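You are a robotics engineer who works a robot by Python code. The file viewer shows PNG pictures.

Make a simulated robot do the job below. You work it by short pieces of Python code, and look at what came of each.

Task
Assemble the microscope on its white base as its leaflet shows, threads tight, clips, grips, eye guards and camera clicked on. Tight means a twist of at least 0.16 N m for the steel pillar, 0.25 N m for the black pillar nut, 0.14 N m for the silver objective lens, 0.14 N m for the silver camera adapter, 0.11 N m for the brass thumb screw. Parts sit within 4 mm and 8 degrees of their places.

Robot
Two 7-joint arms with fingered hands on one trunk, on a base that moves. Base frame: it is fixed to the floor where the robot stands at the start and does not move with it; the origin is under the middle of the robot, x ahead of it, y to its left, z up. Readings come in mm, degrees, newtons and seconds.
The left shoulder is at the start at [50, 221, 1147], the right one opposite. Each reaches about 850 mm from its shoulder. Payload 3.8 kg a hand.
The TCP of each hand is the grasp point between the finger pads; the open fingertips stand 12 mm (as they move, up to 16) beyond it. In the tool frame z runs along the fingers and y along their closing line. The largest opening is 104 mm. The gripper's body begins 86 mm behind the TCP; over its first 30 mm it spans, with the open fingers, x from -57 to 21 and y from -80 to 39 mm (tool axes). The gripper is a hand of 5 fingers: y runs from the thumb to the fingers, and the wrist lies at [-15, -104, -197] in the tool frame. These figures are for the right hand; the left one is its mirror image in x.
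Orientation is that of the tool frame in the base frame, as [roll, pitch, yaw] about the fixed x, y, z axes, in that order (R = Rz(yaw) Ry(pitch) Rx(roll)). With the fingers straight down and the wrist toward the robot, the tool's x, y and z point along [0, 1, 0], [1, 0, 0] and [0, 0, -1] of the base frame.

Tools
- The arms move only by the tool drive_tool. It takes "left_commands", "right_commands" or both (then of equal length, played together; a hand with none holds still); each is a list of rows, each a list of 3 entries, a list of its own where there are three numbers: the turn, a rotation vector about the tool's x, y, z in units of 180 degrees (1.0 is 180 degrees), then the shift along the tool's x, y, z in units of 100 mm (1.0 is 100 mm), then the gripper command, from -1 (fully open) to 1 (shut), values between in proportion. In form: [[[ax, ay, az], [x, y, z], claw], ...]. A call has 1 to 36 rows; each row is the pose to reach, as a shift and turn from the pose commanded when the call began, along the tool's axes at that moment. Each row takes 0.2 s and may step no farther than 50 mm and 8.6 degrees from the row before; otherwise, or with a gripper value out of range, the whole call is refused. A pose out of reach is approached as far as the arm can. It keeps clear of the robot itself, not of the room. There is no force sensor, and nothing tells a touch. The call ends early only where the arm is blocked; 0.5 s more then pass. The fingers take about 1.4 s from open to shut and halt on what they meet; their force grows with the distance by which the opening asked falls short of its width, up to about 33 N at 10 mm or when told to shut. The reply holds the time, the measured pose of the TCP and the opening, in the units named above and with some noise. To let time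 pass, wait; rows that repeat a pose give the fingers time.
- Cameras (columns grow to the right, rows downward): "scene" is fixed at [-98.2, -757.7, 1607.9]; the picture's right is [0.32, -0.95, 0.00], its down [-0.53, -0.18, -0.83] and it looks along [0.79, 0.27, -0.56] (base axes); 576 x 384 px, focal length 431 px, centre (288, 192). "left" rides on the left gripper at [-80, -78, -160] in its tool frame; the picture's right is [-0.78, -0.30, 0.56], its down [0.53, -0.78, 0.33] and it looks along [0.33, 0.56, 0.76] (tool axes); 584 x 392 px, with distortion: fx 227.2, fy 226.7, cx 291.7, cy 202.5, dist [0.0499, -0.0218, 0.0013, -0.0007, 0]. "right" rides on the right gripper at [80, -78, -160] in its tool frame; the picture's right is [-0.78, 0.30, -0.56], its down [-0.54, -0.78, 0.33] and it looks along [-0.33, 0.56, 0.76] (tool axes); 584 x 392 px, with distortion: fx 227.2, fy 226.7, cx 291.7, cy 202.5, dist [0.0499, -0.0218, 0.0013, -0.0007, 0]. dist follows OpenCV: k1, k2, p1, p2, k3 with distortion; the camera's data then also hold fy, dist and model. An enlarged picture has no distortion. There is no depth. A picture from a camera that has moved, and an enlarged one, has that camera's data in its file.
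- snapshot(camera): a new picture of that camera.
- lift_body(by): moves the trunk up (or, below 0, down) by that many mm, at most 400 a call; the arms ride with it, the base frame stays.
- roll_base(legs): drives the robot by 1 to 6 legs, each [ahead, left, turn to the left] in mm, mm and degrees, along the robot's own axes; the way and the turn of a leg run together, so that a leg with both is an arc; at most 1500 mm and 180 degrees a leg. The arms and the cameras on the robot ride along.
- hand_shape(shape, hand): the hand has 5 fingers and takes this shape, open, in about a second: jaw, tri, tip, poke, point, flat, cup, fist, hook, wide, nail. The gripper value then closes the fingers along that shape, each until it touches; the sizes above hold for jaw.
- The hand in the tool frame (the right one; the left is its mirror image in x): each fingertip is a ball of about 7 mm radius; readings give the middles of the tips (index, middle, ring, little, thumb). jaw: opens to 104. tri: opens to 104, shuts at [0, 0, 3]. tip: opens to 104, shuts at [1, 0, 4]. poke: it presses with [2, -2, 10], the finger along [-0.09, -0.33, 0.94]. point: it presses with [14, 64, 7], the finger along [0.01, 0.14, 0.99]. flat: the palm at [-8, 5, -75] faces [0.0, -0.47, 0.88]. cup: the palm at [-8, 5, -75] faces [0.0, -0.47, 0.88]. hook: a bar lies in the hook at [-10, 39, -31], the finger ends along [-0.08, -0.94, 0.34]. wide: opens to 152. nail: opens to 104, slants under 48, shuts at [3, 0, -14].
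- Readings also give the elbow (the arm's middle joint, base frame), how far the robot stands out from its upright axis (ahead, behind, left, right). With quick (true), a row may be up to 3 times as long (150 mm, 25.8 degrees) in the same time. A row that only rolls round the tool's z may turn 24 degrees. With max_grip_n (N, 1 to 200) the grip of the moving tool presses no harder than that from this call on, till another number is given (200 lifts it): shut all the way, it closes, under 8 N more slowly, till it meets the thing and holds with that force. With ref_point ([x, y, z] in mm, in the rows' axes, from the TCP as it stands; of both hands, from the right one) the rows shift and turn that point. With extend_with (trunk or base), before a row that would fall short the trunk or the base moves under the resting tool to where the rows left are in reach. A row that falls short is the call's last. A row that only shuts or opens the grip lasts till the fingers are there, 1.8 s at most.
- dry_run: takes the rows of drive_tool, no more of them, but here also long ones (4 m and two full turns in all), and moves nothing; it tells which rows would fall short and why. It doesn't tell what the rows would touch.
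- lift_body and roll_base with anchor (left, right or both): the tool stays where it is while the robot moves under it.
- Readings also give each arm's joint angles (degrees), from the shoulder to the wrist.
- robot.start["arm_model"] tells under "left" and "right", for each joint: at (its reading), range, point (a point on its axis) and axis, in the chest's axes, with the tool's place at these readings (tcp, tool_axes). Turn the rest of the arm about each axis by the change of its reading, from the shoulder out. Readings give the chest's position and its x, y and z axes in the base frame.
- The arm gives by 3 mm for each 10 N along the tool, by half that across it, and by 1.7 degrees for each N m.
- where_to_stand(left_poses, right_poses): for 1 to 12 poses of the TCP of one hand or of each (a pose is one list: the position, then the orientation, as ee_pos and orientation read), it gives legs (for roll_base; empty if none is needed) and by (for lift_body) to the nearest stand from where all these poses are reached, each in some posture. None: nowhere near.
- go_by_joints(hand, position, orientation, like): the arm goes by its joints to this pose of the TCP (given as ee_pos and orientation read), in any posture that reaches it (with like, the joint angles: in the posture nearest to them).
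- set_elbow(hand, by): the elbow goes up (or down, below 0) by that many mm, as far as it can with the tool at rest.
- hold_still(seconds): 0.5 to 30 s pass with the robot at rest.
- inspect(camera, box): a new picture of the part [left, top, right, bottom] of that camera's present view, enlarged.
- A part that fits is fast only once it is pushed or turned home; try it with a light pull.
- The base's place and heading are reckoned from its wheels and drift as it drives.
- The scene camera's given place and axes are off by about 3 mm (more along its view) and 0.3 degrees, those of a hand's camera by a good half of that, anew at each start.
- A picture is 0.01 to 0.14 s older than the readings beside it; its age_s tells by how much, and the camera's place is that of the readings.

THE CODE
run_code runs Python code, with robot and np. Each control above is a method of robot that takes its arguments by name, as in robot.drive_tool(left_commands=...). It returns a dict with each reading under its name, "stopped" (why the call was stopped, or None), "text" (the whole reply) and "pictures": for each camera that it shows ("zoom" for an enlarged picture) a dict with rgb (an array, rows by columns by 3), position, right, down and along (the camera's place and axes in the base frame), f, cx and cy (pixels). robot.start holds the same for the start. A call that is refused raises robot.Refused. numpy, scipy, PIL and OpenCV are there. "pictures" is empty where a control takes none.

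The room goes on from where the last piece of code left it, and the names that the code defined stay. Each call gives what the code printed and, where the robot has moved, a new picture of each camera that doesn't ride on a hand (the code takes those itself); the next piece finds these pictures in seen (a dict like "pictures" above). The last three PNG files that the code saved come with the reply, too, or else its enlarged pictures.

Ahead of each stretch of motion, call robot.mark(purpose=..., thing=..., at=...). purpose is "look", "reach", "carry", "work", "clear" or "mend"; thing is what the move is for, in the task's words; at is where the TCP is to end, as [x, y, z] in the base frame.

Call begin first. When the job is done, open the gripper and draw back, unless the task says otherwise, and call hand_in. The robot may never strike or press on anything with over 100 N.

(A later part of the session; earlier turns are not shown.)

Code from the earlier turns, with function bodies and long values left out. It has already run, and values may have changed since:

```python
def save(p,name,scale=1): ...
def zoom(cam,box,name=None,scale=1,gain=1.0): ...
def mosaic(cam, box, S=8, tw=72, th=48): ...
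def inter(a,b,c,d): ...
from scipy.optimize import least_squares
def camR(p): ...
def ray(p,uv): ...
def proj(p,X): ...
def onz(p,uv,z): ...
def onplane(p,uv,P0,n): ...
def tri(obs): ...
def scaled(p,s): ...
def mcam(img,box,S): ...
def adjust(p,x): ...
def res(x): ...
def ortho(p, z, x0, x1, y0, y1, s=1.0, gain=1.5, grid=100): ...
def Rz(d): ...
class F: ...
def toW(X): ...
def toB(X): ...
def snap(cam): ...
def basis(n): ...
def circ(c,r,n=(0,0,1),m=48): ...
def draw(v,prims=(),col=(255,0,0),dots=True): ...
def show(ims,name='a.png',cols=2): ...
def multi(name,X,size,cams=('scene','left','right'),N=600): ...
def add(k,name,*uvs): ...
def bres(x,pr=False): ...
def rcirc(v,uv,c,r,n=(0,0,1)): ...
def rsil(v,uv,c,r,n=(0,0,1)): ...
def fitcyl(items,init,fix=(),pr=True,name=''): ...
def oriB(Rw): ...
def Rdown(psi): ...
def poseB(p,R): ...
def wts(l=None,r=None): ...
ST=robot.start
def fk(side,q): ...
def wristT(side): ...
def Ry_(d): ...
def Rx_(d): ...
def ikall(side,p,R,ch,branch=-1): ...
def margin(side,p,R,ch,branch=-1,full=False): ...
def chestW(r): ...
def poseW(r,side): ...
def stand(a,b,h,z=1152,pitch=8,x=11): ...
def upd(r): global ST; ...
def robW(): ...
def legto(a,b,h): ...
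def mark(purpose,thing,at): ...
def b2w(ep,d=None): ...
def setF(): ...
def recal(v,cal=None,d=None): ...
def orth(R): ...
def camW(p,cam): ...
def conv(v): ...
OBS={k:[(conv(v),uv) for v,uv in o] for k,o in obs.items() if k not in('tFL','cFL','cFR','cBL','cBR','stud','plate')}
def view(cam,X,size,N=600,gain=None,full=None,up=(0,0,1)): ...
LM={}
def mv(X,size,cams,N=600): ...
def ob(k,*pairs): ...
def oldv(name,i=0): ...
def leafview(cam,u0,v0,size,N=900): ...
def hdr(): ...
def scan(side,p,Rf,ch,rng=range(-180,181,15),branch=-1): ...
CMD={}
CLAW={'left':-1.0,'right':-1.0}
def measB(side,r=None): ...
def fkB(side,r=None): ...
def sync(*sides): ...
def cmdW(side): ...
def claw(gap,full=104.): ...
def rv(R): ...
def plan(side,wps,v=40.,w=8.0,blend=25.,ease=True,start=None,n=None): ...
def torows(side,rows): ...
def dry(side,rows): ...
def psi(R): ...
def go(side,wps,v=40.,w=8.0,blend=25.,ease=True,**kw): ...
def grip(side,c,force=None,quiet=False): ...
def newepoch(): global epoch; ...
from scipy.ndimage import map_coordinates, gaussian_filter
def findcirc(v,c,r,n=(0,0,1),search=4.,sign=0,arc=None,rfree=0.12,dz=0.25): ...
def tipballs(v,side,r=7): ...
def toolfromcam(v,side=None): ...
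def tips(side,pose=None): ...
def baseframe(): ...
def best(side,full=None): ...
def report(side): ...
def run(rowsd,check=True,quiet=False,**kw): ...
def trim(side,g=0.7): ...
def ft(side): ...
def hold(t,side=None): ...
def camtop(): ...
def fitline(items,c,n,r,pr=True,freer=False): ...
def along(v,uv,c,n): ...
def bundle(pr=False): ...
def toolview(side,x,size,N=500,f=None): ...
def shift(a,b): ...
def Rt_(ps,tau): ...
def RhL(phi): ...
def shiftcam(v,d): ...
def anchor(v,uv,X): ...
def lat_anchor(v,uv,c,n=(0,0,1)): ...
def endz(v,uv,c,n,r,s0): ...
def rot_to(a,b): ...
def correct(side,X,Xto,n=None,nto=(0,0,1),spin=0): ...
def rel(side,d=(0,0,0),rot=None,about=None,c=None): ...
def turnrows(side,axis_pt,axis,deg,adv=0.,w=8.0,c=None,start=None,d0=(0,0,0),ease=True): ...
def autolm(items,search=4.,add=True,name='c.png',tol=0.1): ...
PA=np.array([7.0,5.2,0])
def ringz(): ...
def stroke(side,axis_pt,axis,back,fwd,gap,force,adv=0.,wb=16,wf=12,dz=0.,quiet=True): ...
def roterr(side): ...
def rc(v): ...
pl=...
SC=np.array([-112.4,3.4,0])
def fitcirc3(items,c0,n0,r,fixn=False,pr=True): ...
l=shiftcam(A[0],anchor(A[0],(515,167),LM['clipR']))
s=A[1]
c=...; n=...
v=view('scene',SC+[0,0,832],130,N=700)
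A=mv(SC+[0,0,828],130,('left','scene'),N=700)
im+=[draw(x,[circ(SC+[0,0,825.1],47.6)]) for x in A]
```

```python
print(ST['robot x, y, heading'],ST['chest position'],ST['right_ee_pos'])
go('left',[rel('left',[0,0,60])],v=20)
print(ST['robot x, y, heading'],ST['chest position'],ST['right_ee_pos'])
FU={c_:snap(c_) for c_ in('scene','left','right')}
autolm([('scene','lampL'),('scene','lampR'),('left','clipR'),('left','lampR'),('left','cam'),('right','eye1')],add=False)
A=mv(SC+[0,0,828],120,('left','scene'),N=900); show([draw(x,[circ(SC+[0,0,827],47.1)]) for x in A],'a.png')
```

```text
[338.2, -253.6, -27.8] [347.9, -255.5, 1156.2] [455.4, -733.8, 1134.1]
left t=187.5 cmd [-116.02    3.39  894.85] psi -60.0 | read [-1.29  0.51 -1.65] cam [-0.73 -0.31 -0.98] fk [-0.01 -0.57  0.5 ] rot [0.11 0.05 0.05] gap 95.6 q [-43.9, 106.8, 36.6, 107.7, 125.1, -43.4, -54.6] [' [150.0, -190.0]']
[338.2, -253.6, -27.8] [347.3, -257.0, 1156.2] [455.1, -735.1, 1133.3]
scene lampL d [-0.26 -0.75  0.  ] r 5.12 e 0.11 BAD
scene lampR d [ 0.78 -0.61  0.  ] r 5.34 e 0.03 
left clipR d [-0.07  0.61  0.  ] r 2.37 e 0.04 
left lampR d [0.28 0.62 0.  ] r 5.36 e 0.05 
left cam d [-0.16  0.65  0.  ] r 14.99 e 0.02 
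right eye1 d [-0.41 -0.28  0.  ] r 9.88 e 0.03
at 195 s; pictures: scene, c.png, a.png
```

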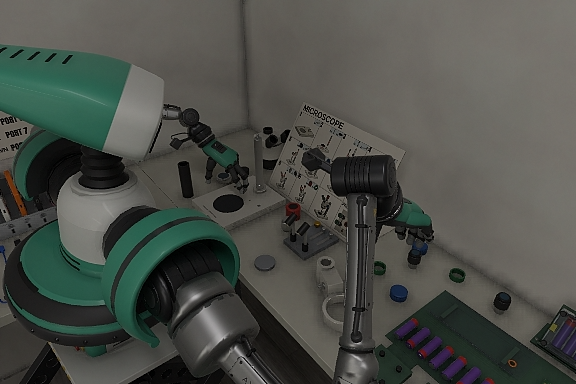

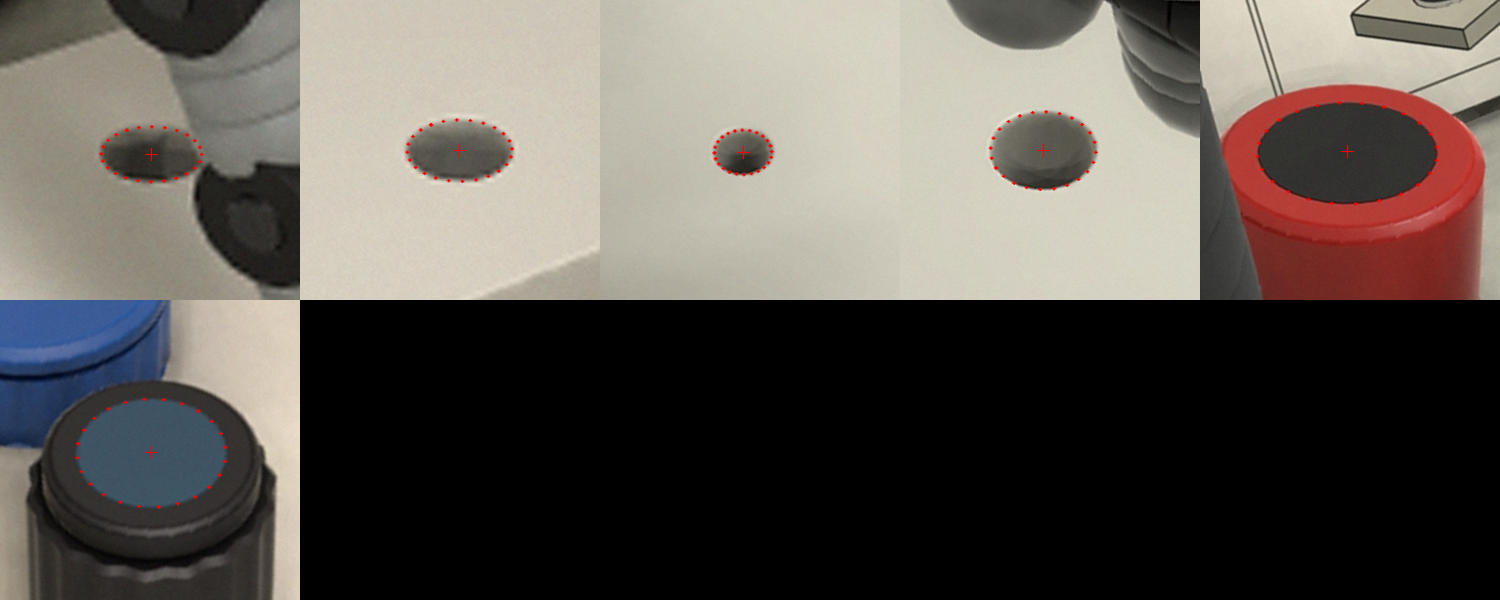

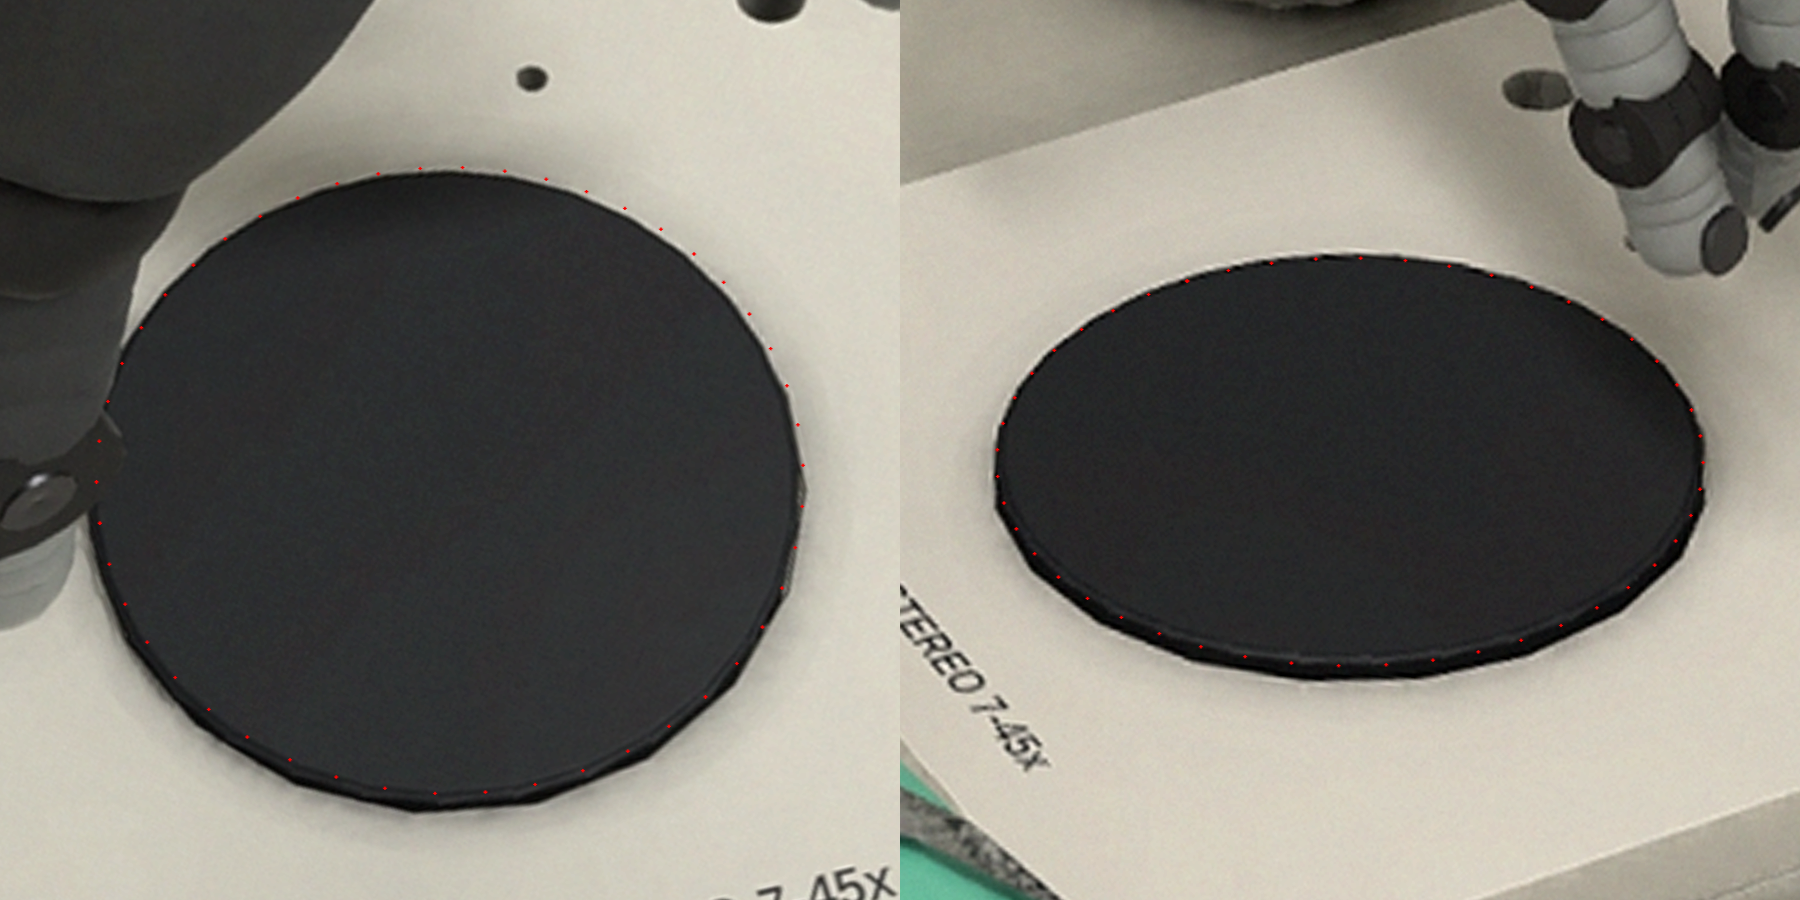

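```python
a=robot.snapshot(camera='scene'); b=robot.snapshot(camera='scene'); print(a['text'],b['text'])
d=np.abs(gaussian_filter(a['pictures']['scene']['rgb'].astype(float)-FU['scene']['rgb'],(1,1,0))).sum(2); print(d.max(),np.unravel_index(d.argmax(),d.shape))
FU={c_:snap(c_) for c_ in('scene','left','right')}
autolm([('scene','clipL'),('scene','clipR'),('scene','lampR'),('scene','cam')],add=False,name=None)
v=view('scene',PA+[0,0,1020],60,N=500,full=FU['scene']); v2=ringz()[1]
show([draw(v,[circ(PA+[0,0,1012.4],12.5)]),v2,np.clip(d*8,0,255).astype(np.uint8)[...,None].repeat(3,2)],'a.png',3)
```

```text
taken taken
46.81866618337875 (np.int64(243), np.int64(348))
scene clipL d [ 0.33 -0.84  0.  ] r 2.33 e 0.13 BAD
scene clipR d [ 0.56 -0.57  0.  ] r 2.39 e 0.03 
scene lampR d [ 0.78 -0.61  0.  ] r 5.34 e 0.03 
scene cam d [-0.09 -0.05  0.  ] r 14.97 e 0.04
at 203 s; pictures: none, as the robot has not moved
```

View /workdir/runs/start0/a.png

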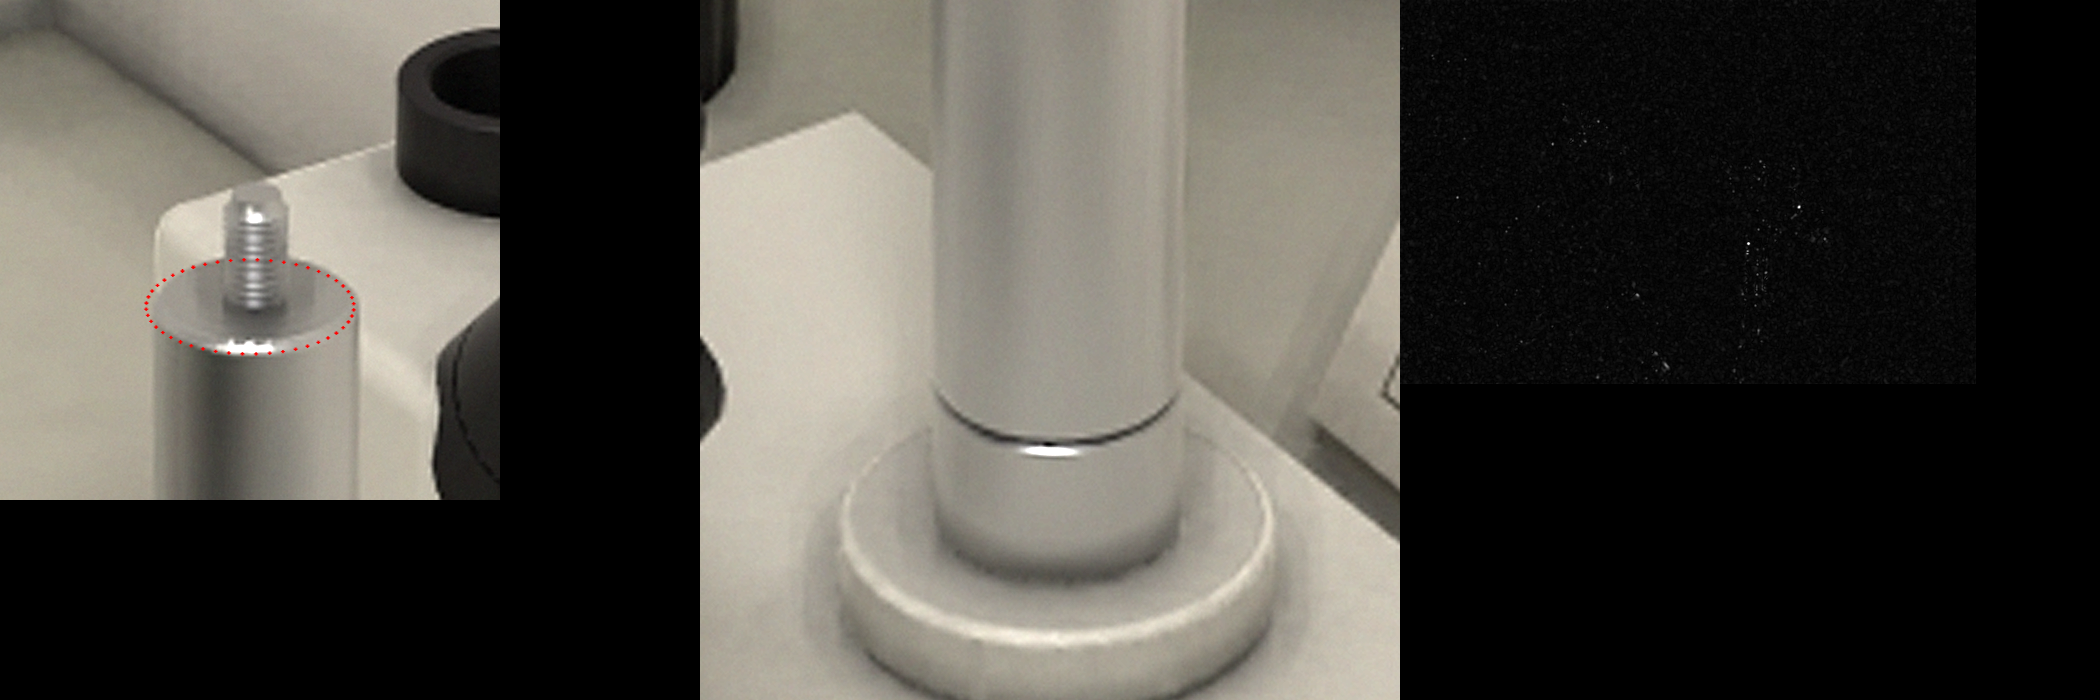

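```python
import time,os
print(os.getcwd())
ps=[]
for k in range(3):
    f=snap('left'); print(f['pc'],snap('right')['pc']); ps.append(view('scene',SC+[0,0,828],110,N=600,gain=2.5))
d=[np.clip(np.abs(gaussian_filter(ps[i]['rgb'].astype(float)-ps[i+1]['rgb'],(2,2,0)))*10,0,255).astype(np.uint8) for i in(0,1)]
show([ps[0]]+d,'b.png',3)
```

```text
/workdir/runs/start0
[ 798.  -144.9 1050.6] [ 424.4 -628.3 1293.9]
[ 798.  -144.9 1050.7] [ 424.4 -628.3 1293.9]
[ 798.  -144.9 1050.6] [ 424.4 -628.3 1293.9]
at 210 s; pictures: b.png
```

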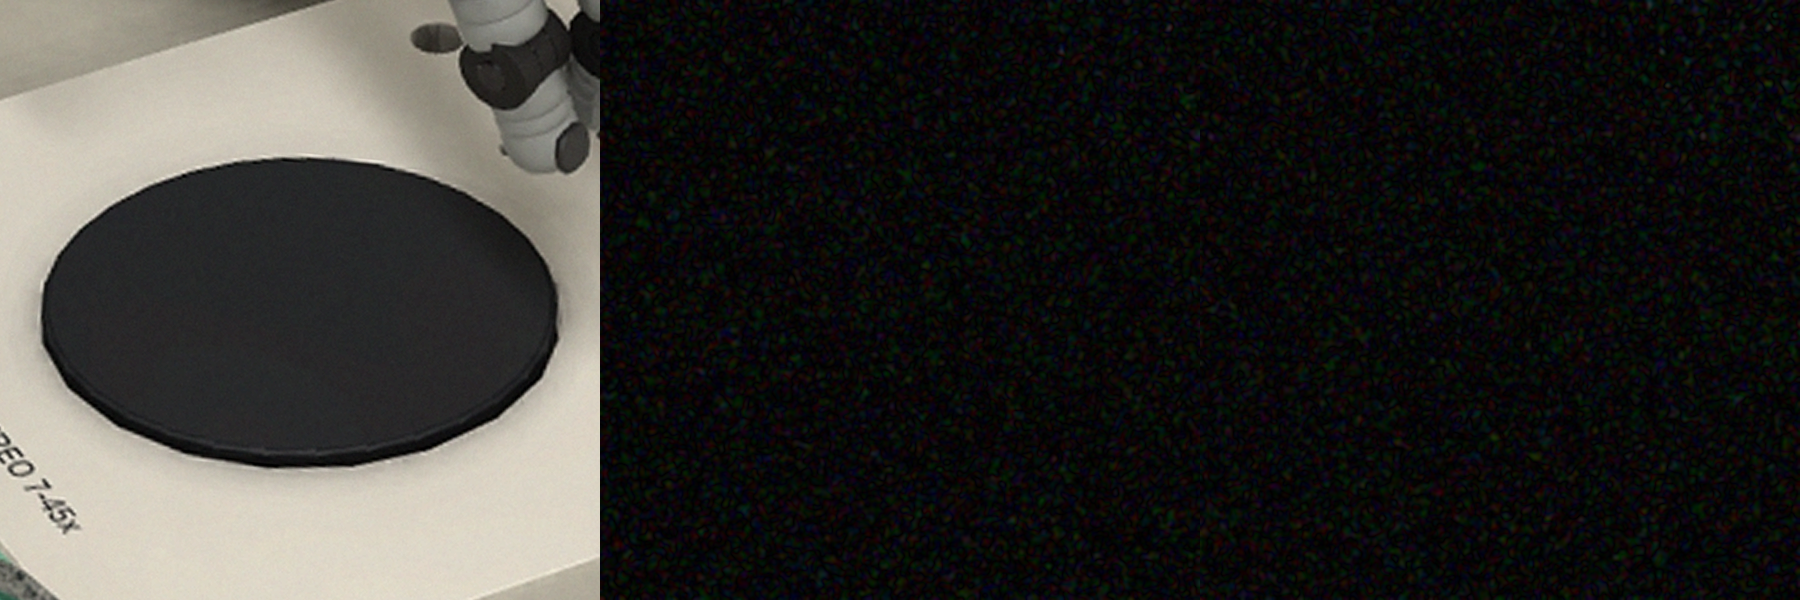

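```python
def platez():
    v=view('scene',SC+[0,0,828],60,N=600,full=None,gain=2.5) if False else view('scene',SC+[-27,-38,826],30,N=600,gain=2.5)
    return v
v0=platez()
mark('work','stage plate',SC+[0,0,834])
go('left',[(SC+[0,0,850],Rdown(-60),claw(22)),(SC+[0,0,834],Rdown(-60),claw(22))],v=[9,3.5]); print(ft('left'))
v1=platez(); show([v0,v1],'a.png')
```

```text
left t=216.4 cmd [-112.4    3.4  834. ] psi -60.0 | read [ 1.02 -0.48  3.5 ] cam [ 0.45 -3.14  3.31] fk [ 1.52 -1.52  3.46] rot [ 0.02 -0.21  0.02] gap 19.7 q [-55.4, 111.9, 38.3, 102.0, 131.9, -37.0, -62.7] [' [100.0, -20.0]']
[ -8.4  13.9   3.    9.3  14.6   3.3  26.1  -7.1 -58.3   0.9 -12.7   1.1]
at 216 s; pictures: scene, a.png
```

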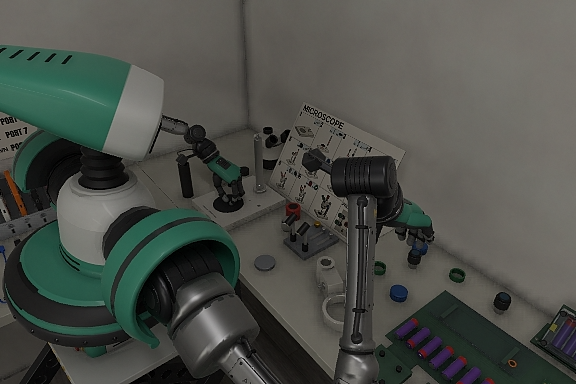

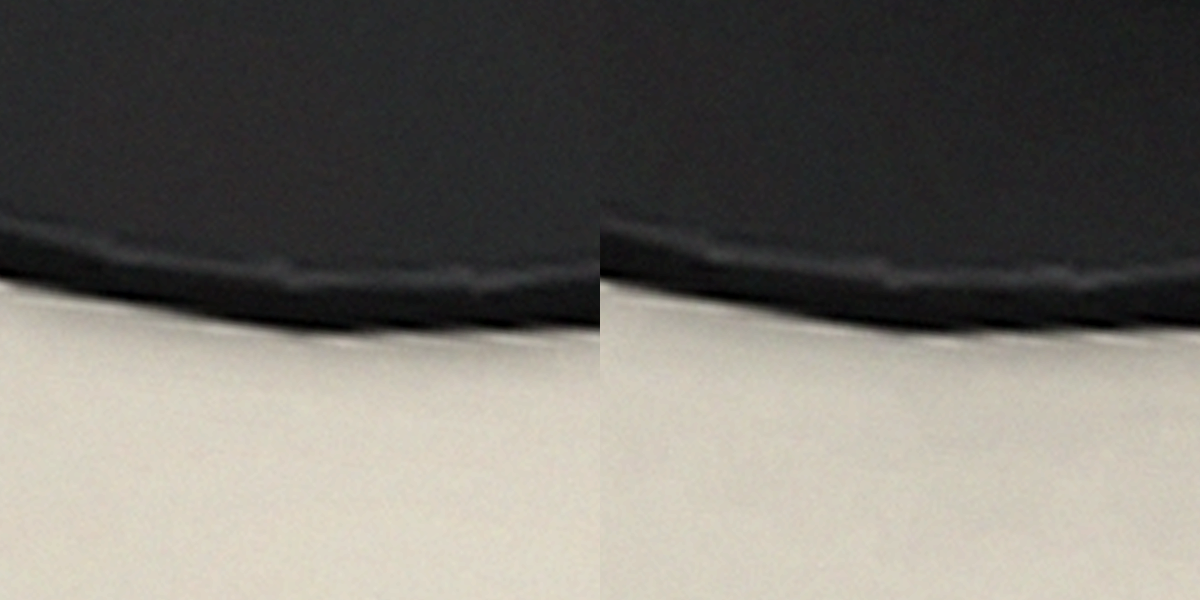

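```python
mark('clear','stage plate',[-150,0,960])
go('left',[rel('left',[0,0,25]),([-170,-30,1000],Rdown(-45),claw(40))],v=[15,35]); print('elbow',toW(ST['left_elbow']))
def nearest(side,p,R,like,ch=None,minm=8):
    ch=ch or chestW(ST); best_=None
    for br in(-1,1):
        o=ikall(side,p,R,ch,br)
        if o is None: continue
        Q,el,m=o; d=np.abs(Q-like).sum(1)+1e4*(m<minm); i=np.argmin(d)
        if best_ is None or d[i]<best_[0]: best_=(d[i],Q[i],el[i],m[i])
    return best_
def jpath(side,q0,q1,n=11,ch=None):
    ch=ch or chestW(ST)
    for u in np.linspace(0,1,n):
        p,R,P,_=fk(side,np.array(q0)*(1-u)+np.array(q1)*u); T=lambda x:ch[1]@x+ch[0]
        print('%.1f'%u,'tcp',T(p).round(),'wrist',T(P[5]).round(),'elbow',T(P[3]).round(),'z',ch[1]@R[:,2])
ch=chestW(ST)
for ps in(45,55,62,70): print(ps,[margin('left',[36,b,830],Rdown(ps),ch,full=True) for b in(-275,-305)])
d,q1,el,m=nearest('left',[-20,-250,1000],Rdown(45),[75,10,-60,85,30,-100,80]); print(q1,el,m)
jpath('left',ST['left_joint angles'],q1)
```

```text
left t=218.5 cmd [-170.  -30. 1000.] psi -45.0 | read [-0.33 -1.24 -0.1 ] cam [-1.86 -0.94  1.04] fk [-1.4  -0.17 -0.35] rot [-0.02  0.01  0.15] gap 38.9 q [-18.5, 90.7, 35.1, 127.4, 104.4, -60.5, -14.3] [' [170.0, -170.0]']
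elbow [-523.55  205.26 1158.9 ]
45 [(np.float64(25.28236058257218), array([ 89.34,   2.28, -99.66,  66.04,  50.37, -88.28, 108.77]), array([-237.66,  -78.84, 1100.57])), (np.float64(19.94844995679827), array([ 83.23,  -3.05, -90.82,  60.12,  41.34, -92.1 , 105.01]), array([-243.34, -107.13, 1075.22]))]
55 [(np.float64(20.952577772512257), array([ 88.12,  -2.05, -98.08,  58.9 ,  51.32, -93.08, 113.98]), array([-238.52, -101.24, 1095.57])), (np.float64(14.934910246372567), array([ 82.5 ,  -8.07, -89.04,  51.87,  41.31, -96.15, 110.14]), array([-246.38, -132.74, 1073.89]))]
62 [(np.float64(17.76999911463318), array([ 85.4 ,  -5.23, -93.54,  52.94,  48.18, -97.23, 116.14]), array([-241.83, -117.96, 1084.93])), (np.float64(10.884372277489177), array([ 83.74, -12.12, -90.86,  44.68,  44.98, -97.28, 114.28]), array([-248.53, -153.02, 1080.35]))]
70 [(np.float64(13.344540800430678), array([  83.07,   -9.66,  -88.61,   44.77,   44.61, -100.76,  118.45]), array([-246.78, -140.7 , 1077.4 ])), (np.float64(5.030849754227802), array([ 83.13, -17.97, -88.61,  33.79,  44.22, -98.77, 116.64]), array([-256.42, -181.97, 1081.32]))]
[ 104.54   14.8   -89.7    90.26   61.73 -106.25  109.13] [-245.    -15.75 1182.76] 8.746333302658257
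0.0 tcp [-171.  -30. 1000.] wrist [-235.   54. 1197.] elbow [-526.  203. 1157.] z [-0.  0. -1.]
0.1 tcp [-168.   -3.  986.] wrist [-232.   89. 1180.] elbow [-536.  202. 1120.] z [-0.1  -0.14 -0.99]
0.2 tcp [-160.   -0.  969.] wrist [-221.  105. 1157.] elbow [-529.  195. 1080.] z [-0.17 -0.3  -0.94]
0.3 tcp [-146.  -20.  952.] wrist [-199.   99. 1134.] elbow [-505.  184. 1046.] z [-0.24 -0.45 -0.86]
0.4 tcp [-128.  -58.  941.] wrist [-168.   71. 1119.] elbow [-468.  167. 1021.] z [-0.31 -0.54 -0.78]
0.5 tcp [-110. -108.  938.] wrist [-134.   23. 1117.] elbow [-421.  146. 1011.] z [-0.37 -0.58 -0.73]
0.6 tcp [ -94. -160.  940.] wrist [-105.  -41. 1129.] elbow [-370.  120. 1018.] z [-0.42 -0.56 -0.72]
0.7 tcp [ -82. -207.  945.] wrist [ -88. -114. 1149.] elbow [-323.   91. 1041.] z [-0.43 -0.49 -0.76]
0.8 tcp [ -68. -240.  953.] wrist [ -85. -189. 1171.] elbow [-283.   58. 1079.] z [-0.37 -0.37 -0.85]
0.9 tcp [ -48. -254.  968.] wrist [ -93. -257. 1188.] elbow [-257.   22. 1128.] z [-0.23 -0.21 -0.95]
1.0 tcp [ -20. -250. 1000.] wrist [-105. -313. 1197.] elbow [-245.  -16. 1183.] z [ 0. -0. -1.]
at 218 s; pictures: scene
```

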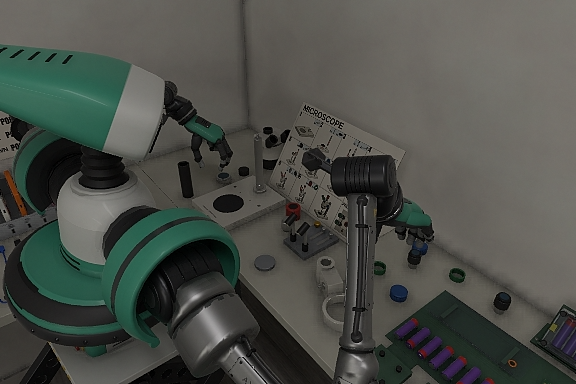

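```python
for k in('lampL','lampR','clipL','clipR','ptip1','lampLh'):
    OBS['o1_'+k]=OBS.pop(k)
LM['lampR']=LM['lampR']+[.78,-.35,0]; LM['clipR']=LM['clipR']+[.56,-.35,0]; LM['clipL']=LM['clipL']+[.25,-.35,0]; LM['lampL']=LM['lampL']+[0.05,-.35,0]
cA=LM['clipA']; print(cA,LM['clipB'],LM['clipAtip'],LM['pin'])
mark('reach','stage clip',[cA[0],cA[1],828])
r=upd(robot.hand_shape(shape='tip',hand='left')); CLAW['left']=-1.; print(r['left_fingertips'])
rows=plan('left',[([-60,-170,985],Rdown(5),claw(50)),([cA[0],cA[1],950],Rdown(45),claw(30)),([cA[0],cA[1],862],Rdown(45),claw(26))],v=[35,30,22],blend=30); print(dry('left',rows)[:300])
run({'left':rows}); print('elbow',toW(ST['left_elbow']),ST['left_fingertips'])
FU={c_:snap(c_) for c_ in('scene','left','right')}
A=mv([cA[0]-10,cA[1],832],90,('left','scene','right'),N=650); show(A,'a.png',3)
```

```text
[  35.86 -274.62  831.57] [  35.42 -304.75  832.31] [ -15.54 -274.66  818.22] [ -67.09 -274.06  816.7 ]
[[0.4, 53.6, 4.0], [8.7, -4.3, -42.4], [24.5, -7.1, -54.4], [36.1, -8.5, -62.4], [0.6, -59.3, 1.7]]
left hand would fall short: row 9, 10, 11, 12, 13, 14, 15, 16, 17 (row 9: joint 1, 2 at its end (1 is at the shoulder); short by 10.0 mm and 3.0 degrees; another posture of the arm reaches the last pose; with extend_with the robot looks for a place from which the rows are in reach)
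left fingertips a
Traceback (most recent call last):
  File "code66", line 9, in <module>
    run({'left':rows}); print('elbow',toW(ST['left_elbow']),ST['left_fingertips'])
    ~~~^^^^^^^^^^^^^^^
  File "code29", line 15, in run
    if not t.startswith('every row is in reach'): raise RuntimeError(s+': '+t)
                                                  ^^^^^^^^^^^^^^^^^^^^^^^^^^^^
RuntimeError: left: left hand would fall short: row 9, 10, 11, 12, 13, 14, 15, 16, 17 (row 9: joint 1, 2 at its end (1 is at the shoulder); short by 10.0 mm and 3.0 degrees; another posture of the arm reaches the last pose; with extend_with the robot looks for a place from which the rows are in reach)
left fingertips at the last pose, as now bent (base frame): [[905.0, -534.0, 857.0], [846.0, -536.0, 903.0], [840.0, -521.0, 916.0], [837.0, -511.0, 923.0], [794.0, -556.0, 859.0]]
at 219 s; pictures: scene
```

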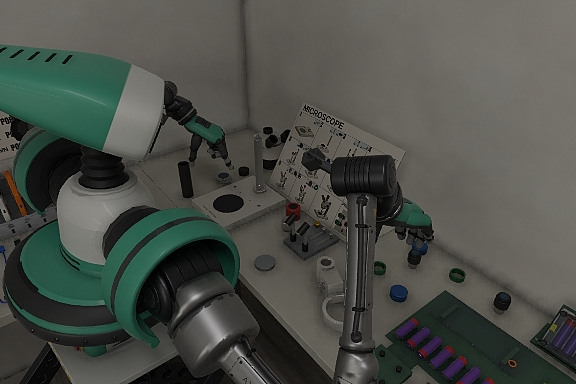

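```python
r=upd(robot.set_elbow(hand='left',by=-80)); report('left'); print('elbow',toW(ST['left_elbow']))
rows=plan('left',[([-60,-170,985],Rdown(5),claw(50)),([cA[0],cA[1],950],Rdown(45),claw(30)),([cA[0],cA[1],862],Rdown(45),claw(26))],v=[35,30,22],blend=30); print(dry('left',rows)[:300])
run({'left':rows}); print('elbow',toW(ST['left_elbow']),ST['left_fingertips'])
FU={c_:snap(c_) for c_ in('scene','left','right')}
A=mv([cA[0]-10,cA[1],832],90,('left','scene','right'),N=650); show(A,'a.png',3)
```

```text
left t=219.8 cmd [-170.  -30. 1000.] psi -45.0 | read [-0.11 -1.21 -0.4 ] cam [-1.66 -1.    0.67] fk [-0.99 -0.6  -0.32] rot [0.02 0.07 0.06] gap 99.8 q [-18.6, 90.9, 35.1, 127.3, 104.6, -60.3, -14.5] []
elbow [-523.55  205.26 1158.9 ]
left hand would fall short: row 9, 10, 11, 12, 13, 14, 15, 16, 17 (row 9: joint 1, 2 at its end (1 is at the shoulder); short by 10.0 mm and 3.0 degrees; another posture of the arm reaches the last pose; with extend_with the robot looks for a place from which the rows are in reach)
left fingertips a
Traceback (most recent call last):
  File "code67", line 4, in <module>
    run({'left':rows}); print('elbow',toW(ST['left_elbow']),ST['left_fingertips'])
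    ~~~^^^^^^^^^^^^^^^
  File "code29", line 15, in run
    if not t.startswith('every row is in reach'): raise RuntimeError(s+': '+t)
                                                  ^^^^^^^^^^^^^^^^^^^^^^^^^^^^
RuntimeError: left: left hand would fall short: row 9, 10, 11, 12, 13, 14, 15, 16, 17 (row 9: joint 1, 2 at its end (1 is at the shoulder); short by 10.0 mm and 3.0 degrees; another posture of the arm reaches the last pose; with extend_with the robot looks for a place from which the rows are in reach)
left fingertips at the last pose, as now bent (base frame): [[905.0, -534.0, 857.0], [846.0, -536.0, 908.0], [840.0, -521.0, 916.0], [837.0, -511.0, 923.0], [794.0, -556.0, 859.0]]
at 220 s; pictures: scene
```

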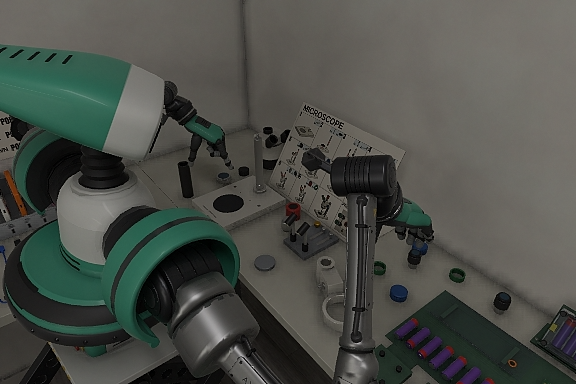

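```python
d,q1,el,m=nearest('left',[-120,-130,1020],Rdown(-10),[70,60,-45,120,70,-85,30]); print(q1,el,m)
jpath('left',ST['left_joint angles'],q1)
```

```text
[ 72.55  57.47 -49.85 130.66  62.81 -88.34  47.58] [-384.    159.25 1091.05] 13.337779885275495
0.0 tcp [-171.  -31. 1000.] wrist [-234.   54. 1197.] elbow [-525.  203. 1158.] z [-0. -0. -1.]
0.1 tcp [-173.  -20.  995.] wrist [-239.   60. 1194.] elbow [-531.  203. 1142.] z [-0.03 -0.01 -1.  ]
0.2 tcp [-173.  -16.  991.] wrist [-241.   62. 1190.] elbow [-531.  202. 1125.] z [-0.06 -0.04 -1.  ]
0.3 tcp [-171.  -18.  987.] wrist [-240.   58. 1186.] elbow [-526.  200. 1108.] z [-0.08 -0.06 -1.  ]
0.4 tcp [-167.  -26.  985.] wrist [-237.   49. 1184.] elbow [-516.  198. 1093.] z [-0.09 -0.08 -0.99]
0.5 tcp [-160.  -39.  985.] wrist [-232.   34. 1184.] elbow [-500.  194. 1080.] z [-0.1  -0.1  -0.99]
0.6 tcp [-153.  -55.  987.] wrist [-226.   14. 1187.] elbow [-481.  189. 1071.] z [-0.1  -0.11 -0.99]
0.7 tcp [-144.  -74.  992.] wrist [-222.   -9. 1192.] elbow [-458.  183. 1068.] z [-0.09 -0.1  -0.99]
0.8 tcp [-136.  -93.  999.] wrist [-218.  -36. 1200.] elbow [-433.  176. 1070.] z [-0.07 -0.08 -0.99]
0.9 tcp [-128. -112. 1009.] wrist [-218.  -66. 1208.] elbow [-408.  168. 1077.] z [-0.04 -0.05 -1.  ]
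1.0 tcp [-120. -130. 1020.] wrist [-220.  -97. 1217.] elbow [-384.  159. 1091.] z [ 0. -0. -1.]
at 220 s; pictures: none, as the robot has not moved
```

```python
def gbj(side,p,R,like):
    P_=poseB(p,R); r=upd(robot.go_by_joints(hand=side,position=P_[:3],orientation=P_[3:],like=[float(x) for x in like])); CMD[side]=(toB(p),Rz(F.TH)@R); report(side); print('elbow',toW(ST[side+'_elbow']))
gbj('left',[-120,-130,1020],Rdown(-10),q1)
rows=plan('left',[([cA[0],cA[1],960],Rdown(45),claw(34)),([cA[0],cA[1],862],Rdown(45),claw(26))],v=[32,22],blend=40); print(dry('left',rows)[:100])
run({'left':rows}); print('elbow',toW(ST['left_elbow']),ST['left_fingertips'])
FU={c_:snap(c_) for c_ in('scene','left','right')}
A=mv([cA[0]-10,cA[1],832],90,('left','scene','right'),N=650); show(A,'a.png',3)
```

```text
left t=223.0 cmd [-120. -130. 1020.] psi -10.0 | read [ 0.32 -0.73  0.  ] cam [ 0.35 -2.36 -0.24] fk [-0.24 -0.39  0.45] rot [ 0.06  0.05 -0.1 ] gap 99.8 q [71.2, 56.5, -47.7, 130.8, 62.5, -89.8, 47.0] []
elbow [-379.63  160.2  1082.  ]
every row is in reach
left fingertips at the last pose, as now bent (base frame): [[904.0, -534.0, 8
left t=226.0 cmd [  35.86 -274.62  862.  ] psi 45.0 | read [ 0.24  1.52 -0.8 ] cam [ 1.09 -0.47 -0.46] fk [ 1.31  0.96 -0.5 ] rot [ 0.02  0.02 -0.11] gap 24.3 q [79.6, 3.3, -79.5, 68.7, 33.0, -98.9, 99.1] [' [150.0, -40.0]']
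elbow [-248.79  -74.51 1061.3 ] [[-0.4, 18.4, 3.6], [8.9, -4.3, -48.0], [24.5, -7.1, -54.4], [36.1, -8.5, -62.4], [-0.2, -21.6, 2.9]]
at 226 s; pictures: scene, a.png
```

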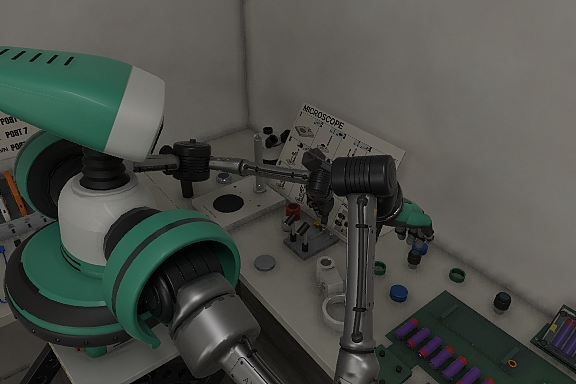

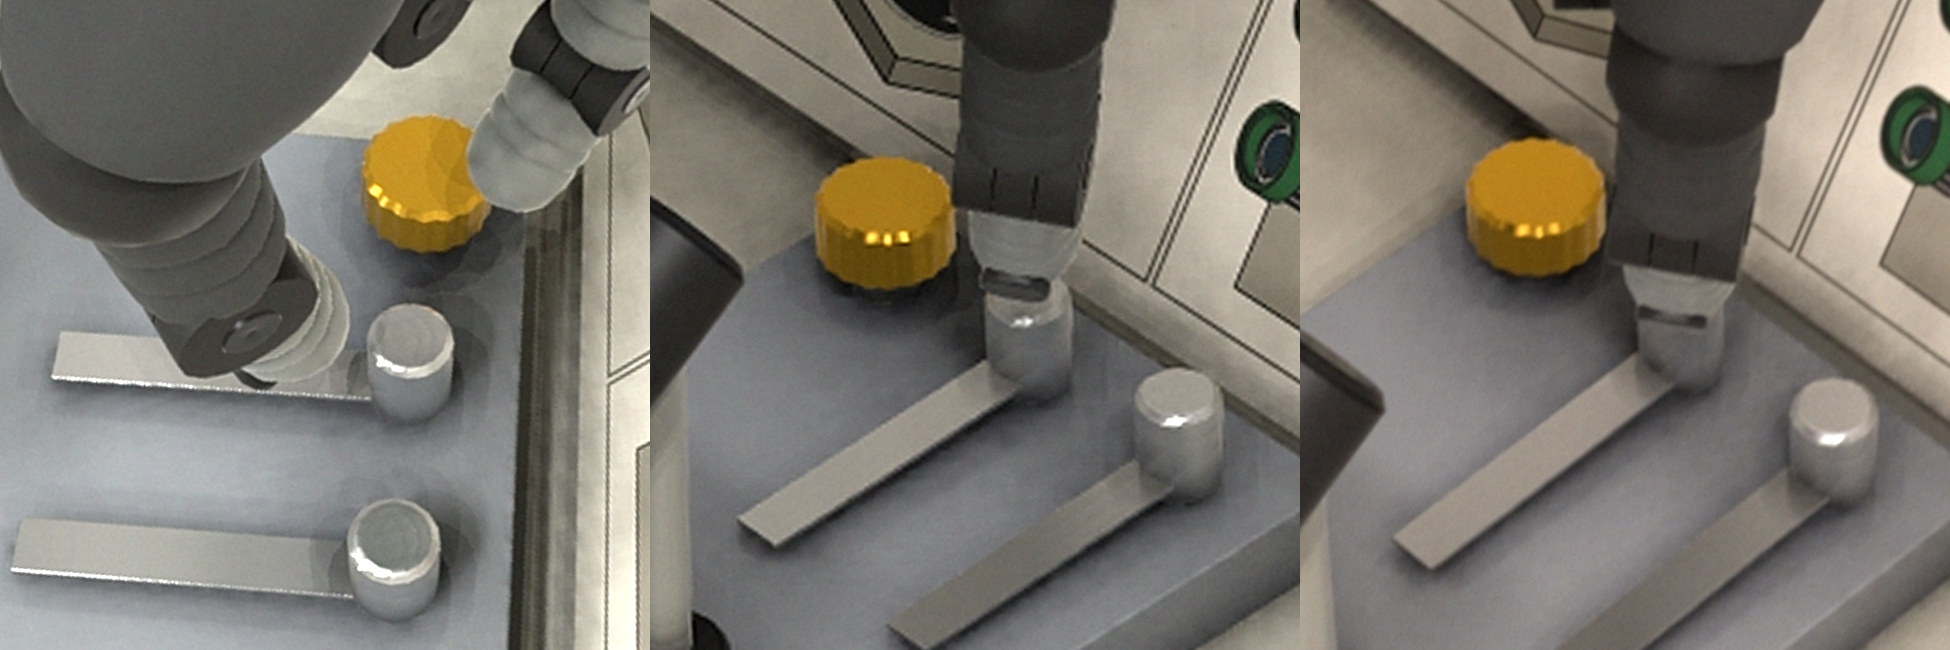

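```python
ob('clipA',(A[0],(410,337))); ob('clipB',(A[0],(394,537)),(A[1],(528,394)),(A[2],(533,405))); ob('brass',(A[0],(424,166)),(A[1],(234,197)),(A[2],(236,184)))
ob('clipAtip',(A[0],(56,355)),(A[1],(107,532)),(A[2],(112,554))); ob('clipBtip',(A[0],(17,545)))
bundle(['clipA','clipB','brass','clipAtip','clipBtip'])
def intool(v,uv,z):
    """where the point seen at uv (height z) lies, in W but relative to the commanded pose (camera pose noise cancels)"""
    v=recal(v); side=v['cam']; X=onz(v,uv,z); p,R=toolfromcam(v); pc,Rc=cmdW(side); return pc+(X-p),X
Xc,X=intool(A[0],(410,337),LM['clipA'][2]); print(Xc,X)
G=np.array([*(Xc[:2]*.6+LM['clipA'][:2]*.4),LM['clipA'][2]-2.0]); print(G)
go('left',[(G,Rdown(45),claw(22))],v=10)
FU={c_:snap(c_) for c_ in('left','right')}
A=mv(G,50,('left','right'),N=600); show(A,'a.png'); print(ST['left_fingertips'])
```

```text
scene [-2.77 -1.7   4.32 -0.34  0.21  0.03] +- [1.87 1.54 2.51 0.07 0.09 0.08]
left [-1.36  1.06 -0.59 -0.15 -0.14 -0.07] +- [0.65 0.66 1.13 0.07 0.08 0.08]
right [ 0.29  0.85 -1.14  0.03  0.01 -0.13] +- [1.04 0.93 1.32 0.09 0.07 0.08]
EP [-3.89 -1.42  0.11] cost 96.1 n 166
brass [  37.29 -244.52  830.98] [0.14 0.2  0.45 0.26 0.35 0.11 0.35 0.17 0.11]
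clipA [  36.85 -274.01  830.62] [0.18 0.09 0.25 0.22 0.16 0.18]
clipB [  36.67 -304.07  831.08] [0.51 0.13 0.06 0.07 0.06 0.28 0.11 0.24]
clipAtip [ -14.71 -274.23  817.47] [0.15 0.2  0.18 0.11 0.25 0.03 0.26 0.12]
clipBtip [ -14.72 -304.13  817.  ] [0.37 0.07 0.3  0.24 0.27 0.1 ]
k1 [  30.1  -556.17  819.42] [1.11 0.8  0.22 0.27]
g1 [  57.37 -466.03  817.18] [0.5  0.72 0.65 0.18 0.44]
blkC [ -84.01 -476.27  855.29] [0.78 0.66 0.59]
blkD [ -99.76 -414.27  855.  ] [0.99 0.45 0.63]
shaftL [-124.36 -434.89  832.05] [0.73 0.32 0.44]
old_adapter [ -27.5  -165.42  841.98] [0.27 0.29 0.35 0.74 0.42 0.36]
[  36.75 -273.71  831.08] [  37.83 -274.18  830.62]
[  36.79 -273.83  828.62]
left t=227.5 cmd [  36.79 -273.83  828.62] psi 45.0 | read [-0.96  0.99  0.58] cam [-0.88 -1.15  0.73] fk [-1.36 -0.54  0.19] rot [ 0.05 -0.   -0.14] gap 19.5 q [76.7, 2.7, -80.8, 66.8, 31.0, -96.0, 100.1] [' [150.0, -40.0]']
[[-1.1, 18.4, 4.4], [9.6, -3.9, -46.6], [23.7, -6.9, -55.9], [36.1, -8.5, -62.4], [-0.5, -18.4, 3.3]]
at 227 s; pictures: scene, a.png
```

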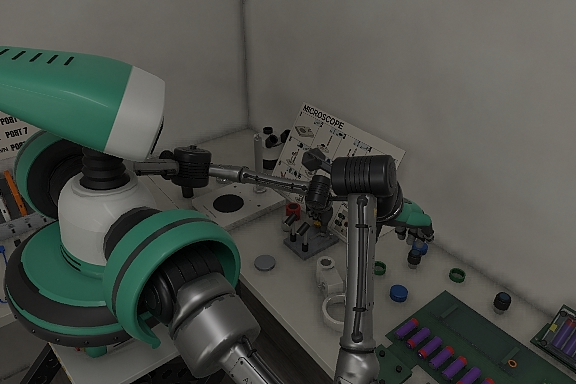

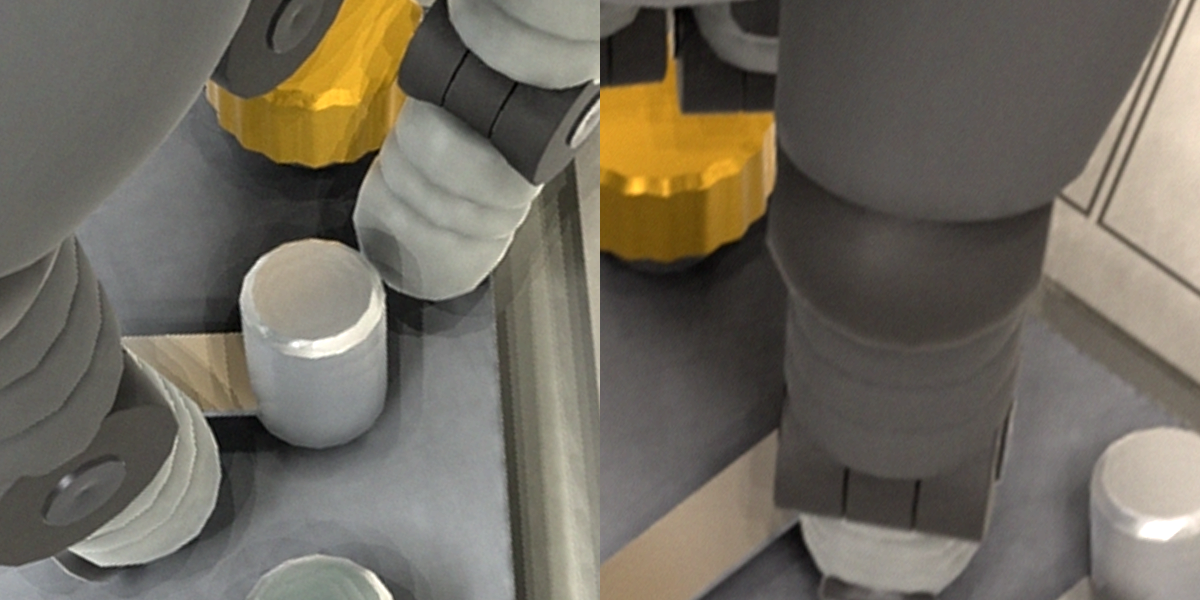

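```python
p,R=toolfromcam(A[0]); print(R.T@(onz(A[0],(313,289),LM['clipA'][2])-p))
grip('left',1,8); print(ft('left'))
mark('carry','stage clip',LM['clipL']+[0,0,12])
go('left',[rel('left',[0,0,24])],v=6); print(ft('left'))
FU={c_:snap(c_) for c_ in('left','right','scene')}
A=mv(cmdW('left')[0]+[-15,0,-8],80,('left','right','scene'),N=650); show(A,'a.png',3)
```

```text
[-0.78  1.98 -1.27]
left t=228.6 cmd [  36.79 -273.83  828.62] psi 45.0 | read [0.35 2.1  0.48] cam [-0.05  0.32  1.13] fk [-0.32  1.01  0.61] rot [ 0.07  0.04 -0.08] gap 9.0 q [76.8, 2.8, -80.8, 66.8, 31.0, -96.0, 100.1] [' [150.0, -40.0]']
[ -1.    9.6   3.8   9.1  -3.7 -49.   25.1  -7.2 -56.7   0.1 -11.7   2.5]
left t=230.1 cmd [  36.79 -273.83  852.62] psi 45.0 | read [ 0.15  0.41 -0.62] cam [-0.81 -0.56 -0.19] fk [-0.17 -0.11 -0.46] rot [ 0.07  0.03 -0.06] gap 7.9 q [78.3, 3.0, -79.2, 68.2, 31.7, -98.4, 99.0] [' [150.0, -40.0]']
[ -1.    9.6   3.8   8.   -1.6 -58.3  25.5  -5.2 -65.2   0.1 -11.7   2.5]
at 230 s; pictures: scene, a.png
```

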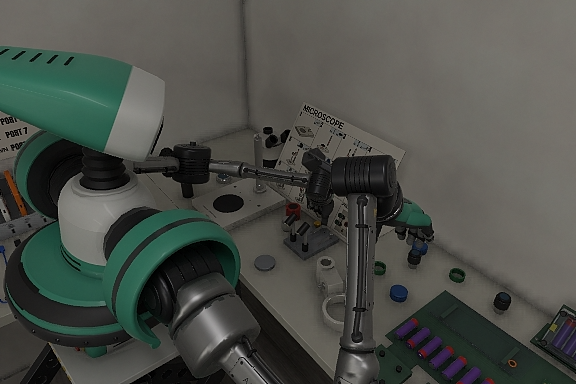

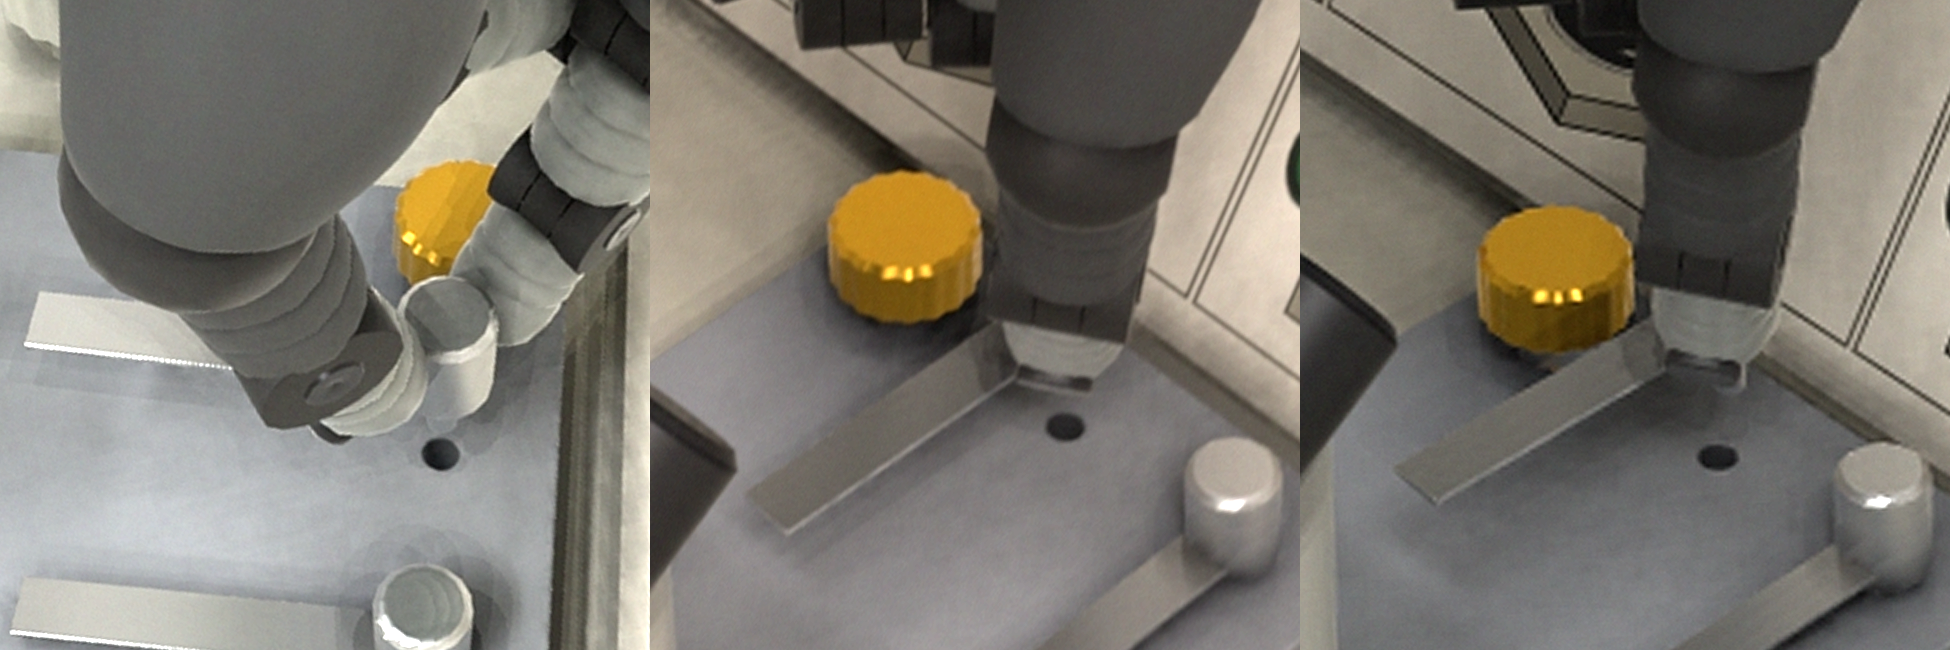

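```python
print('hole',tri([(A[0],(440,454)),(A[1],(415,427)),(A[2],(418,457))]))
print('tipfar',tri([(A[0],(39,293)),(A[1],(100,493)),(A[2],(95,467))]),'tipnear',tri([(A[0],(25,345)),(A[1],(137,533)),(A[2],(137,504))]))
H=LM['clipL'].copy()
go('left',[([34,-265,882],None),([28,-185,885],None),([-72,-75,880],None),([-66,20,868],None),([H[0],H[1],852],None)],v=[20,30,35,30,12],blend=25); print(ft('left'))
FU={c_:snap(c_) for c_ in('left','scene')}
A=mv([H[0]-18,H[1],838],80,('left','scene'),N=900); show(A,'a.png')
```

```text
hole (array([  37.71, -273.75,  814.53]), array([0.56, 0.54, 0.19]))
tipfar (array([ -14.94, -272.29,  841.75]), array([0.61, 0.7 , 0.13])) tipnear (array([ -15.23, -279.59,  840.6 ]), array([0.68, 0.49, 0.26]))
left t=233.8 cmd [-51.8   32.04 852.  ] psi 45.0 | read [ 0.69 -0.65 -2.  ] cam [-0.46 -1.3  -0.22] fk [ 0.44 -0.52 -0.38] rot [ 0.02  0.11 -0.16] gap 7.9 q [70.2, 60.7, -73.8, 109.7, 37.6, -85.3, 89.3] [' [230.0, -100.0]']
[ -1.    9.6   3.8   8.   -1.6 -58.3  25.5  -5.2 -65.2   0.1 -11.7   2.5]
at 234 s; pictures: scene, a.png
```

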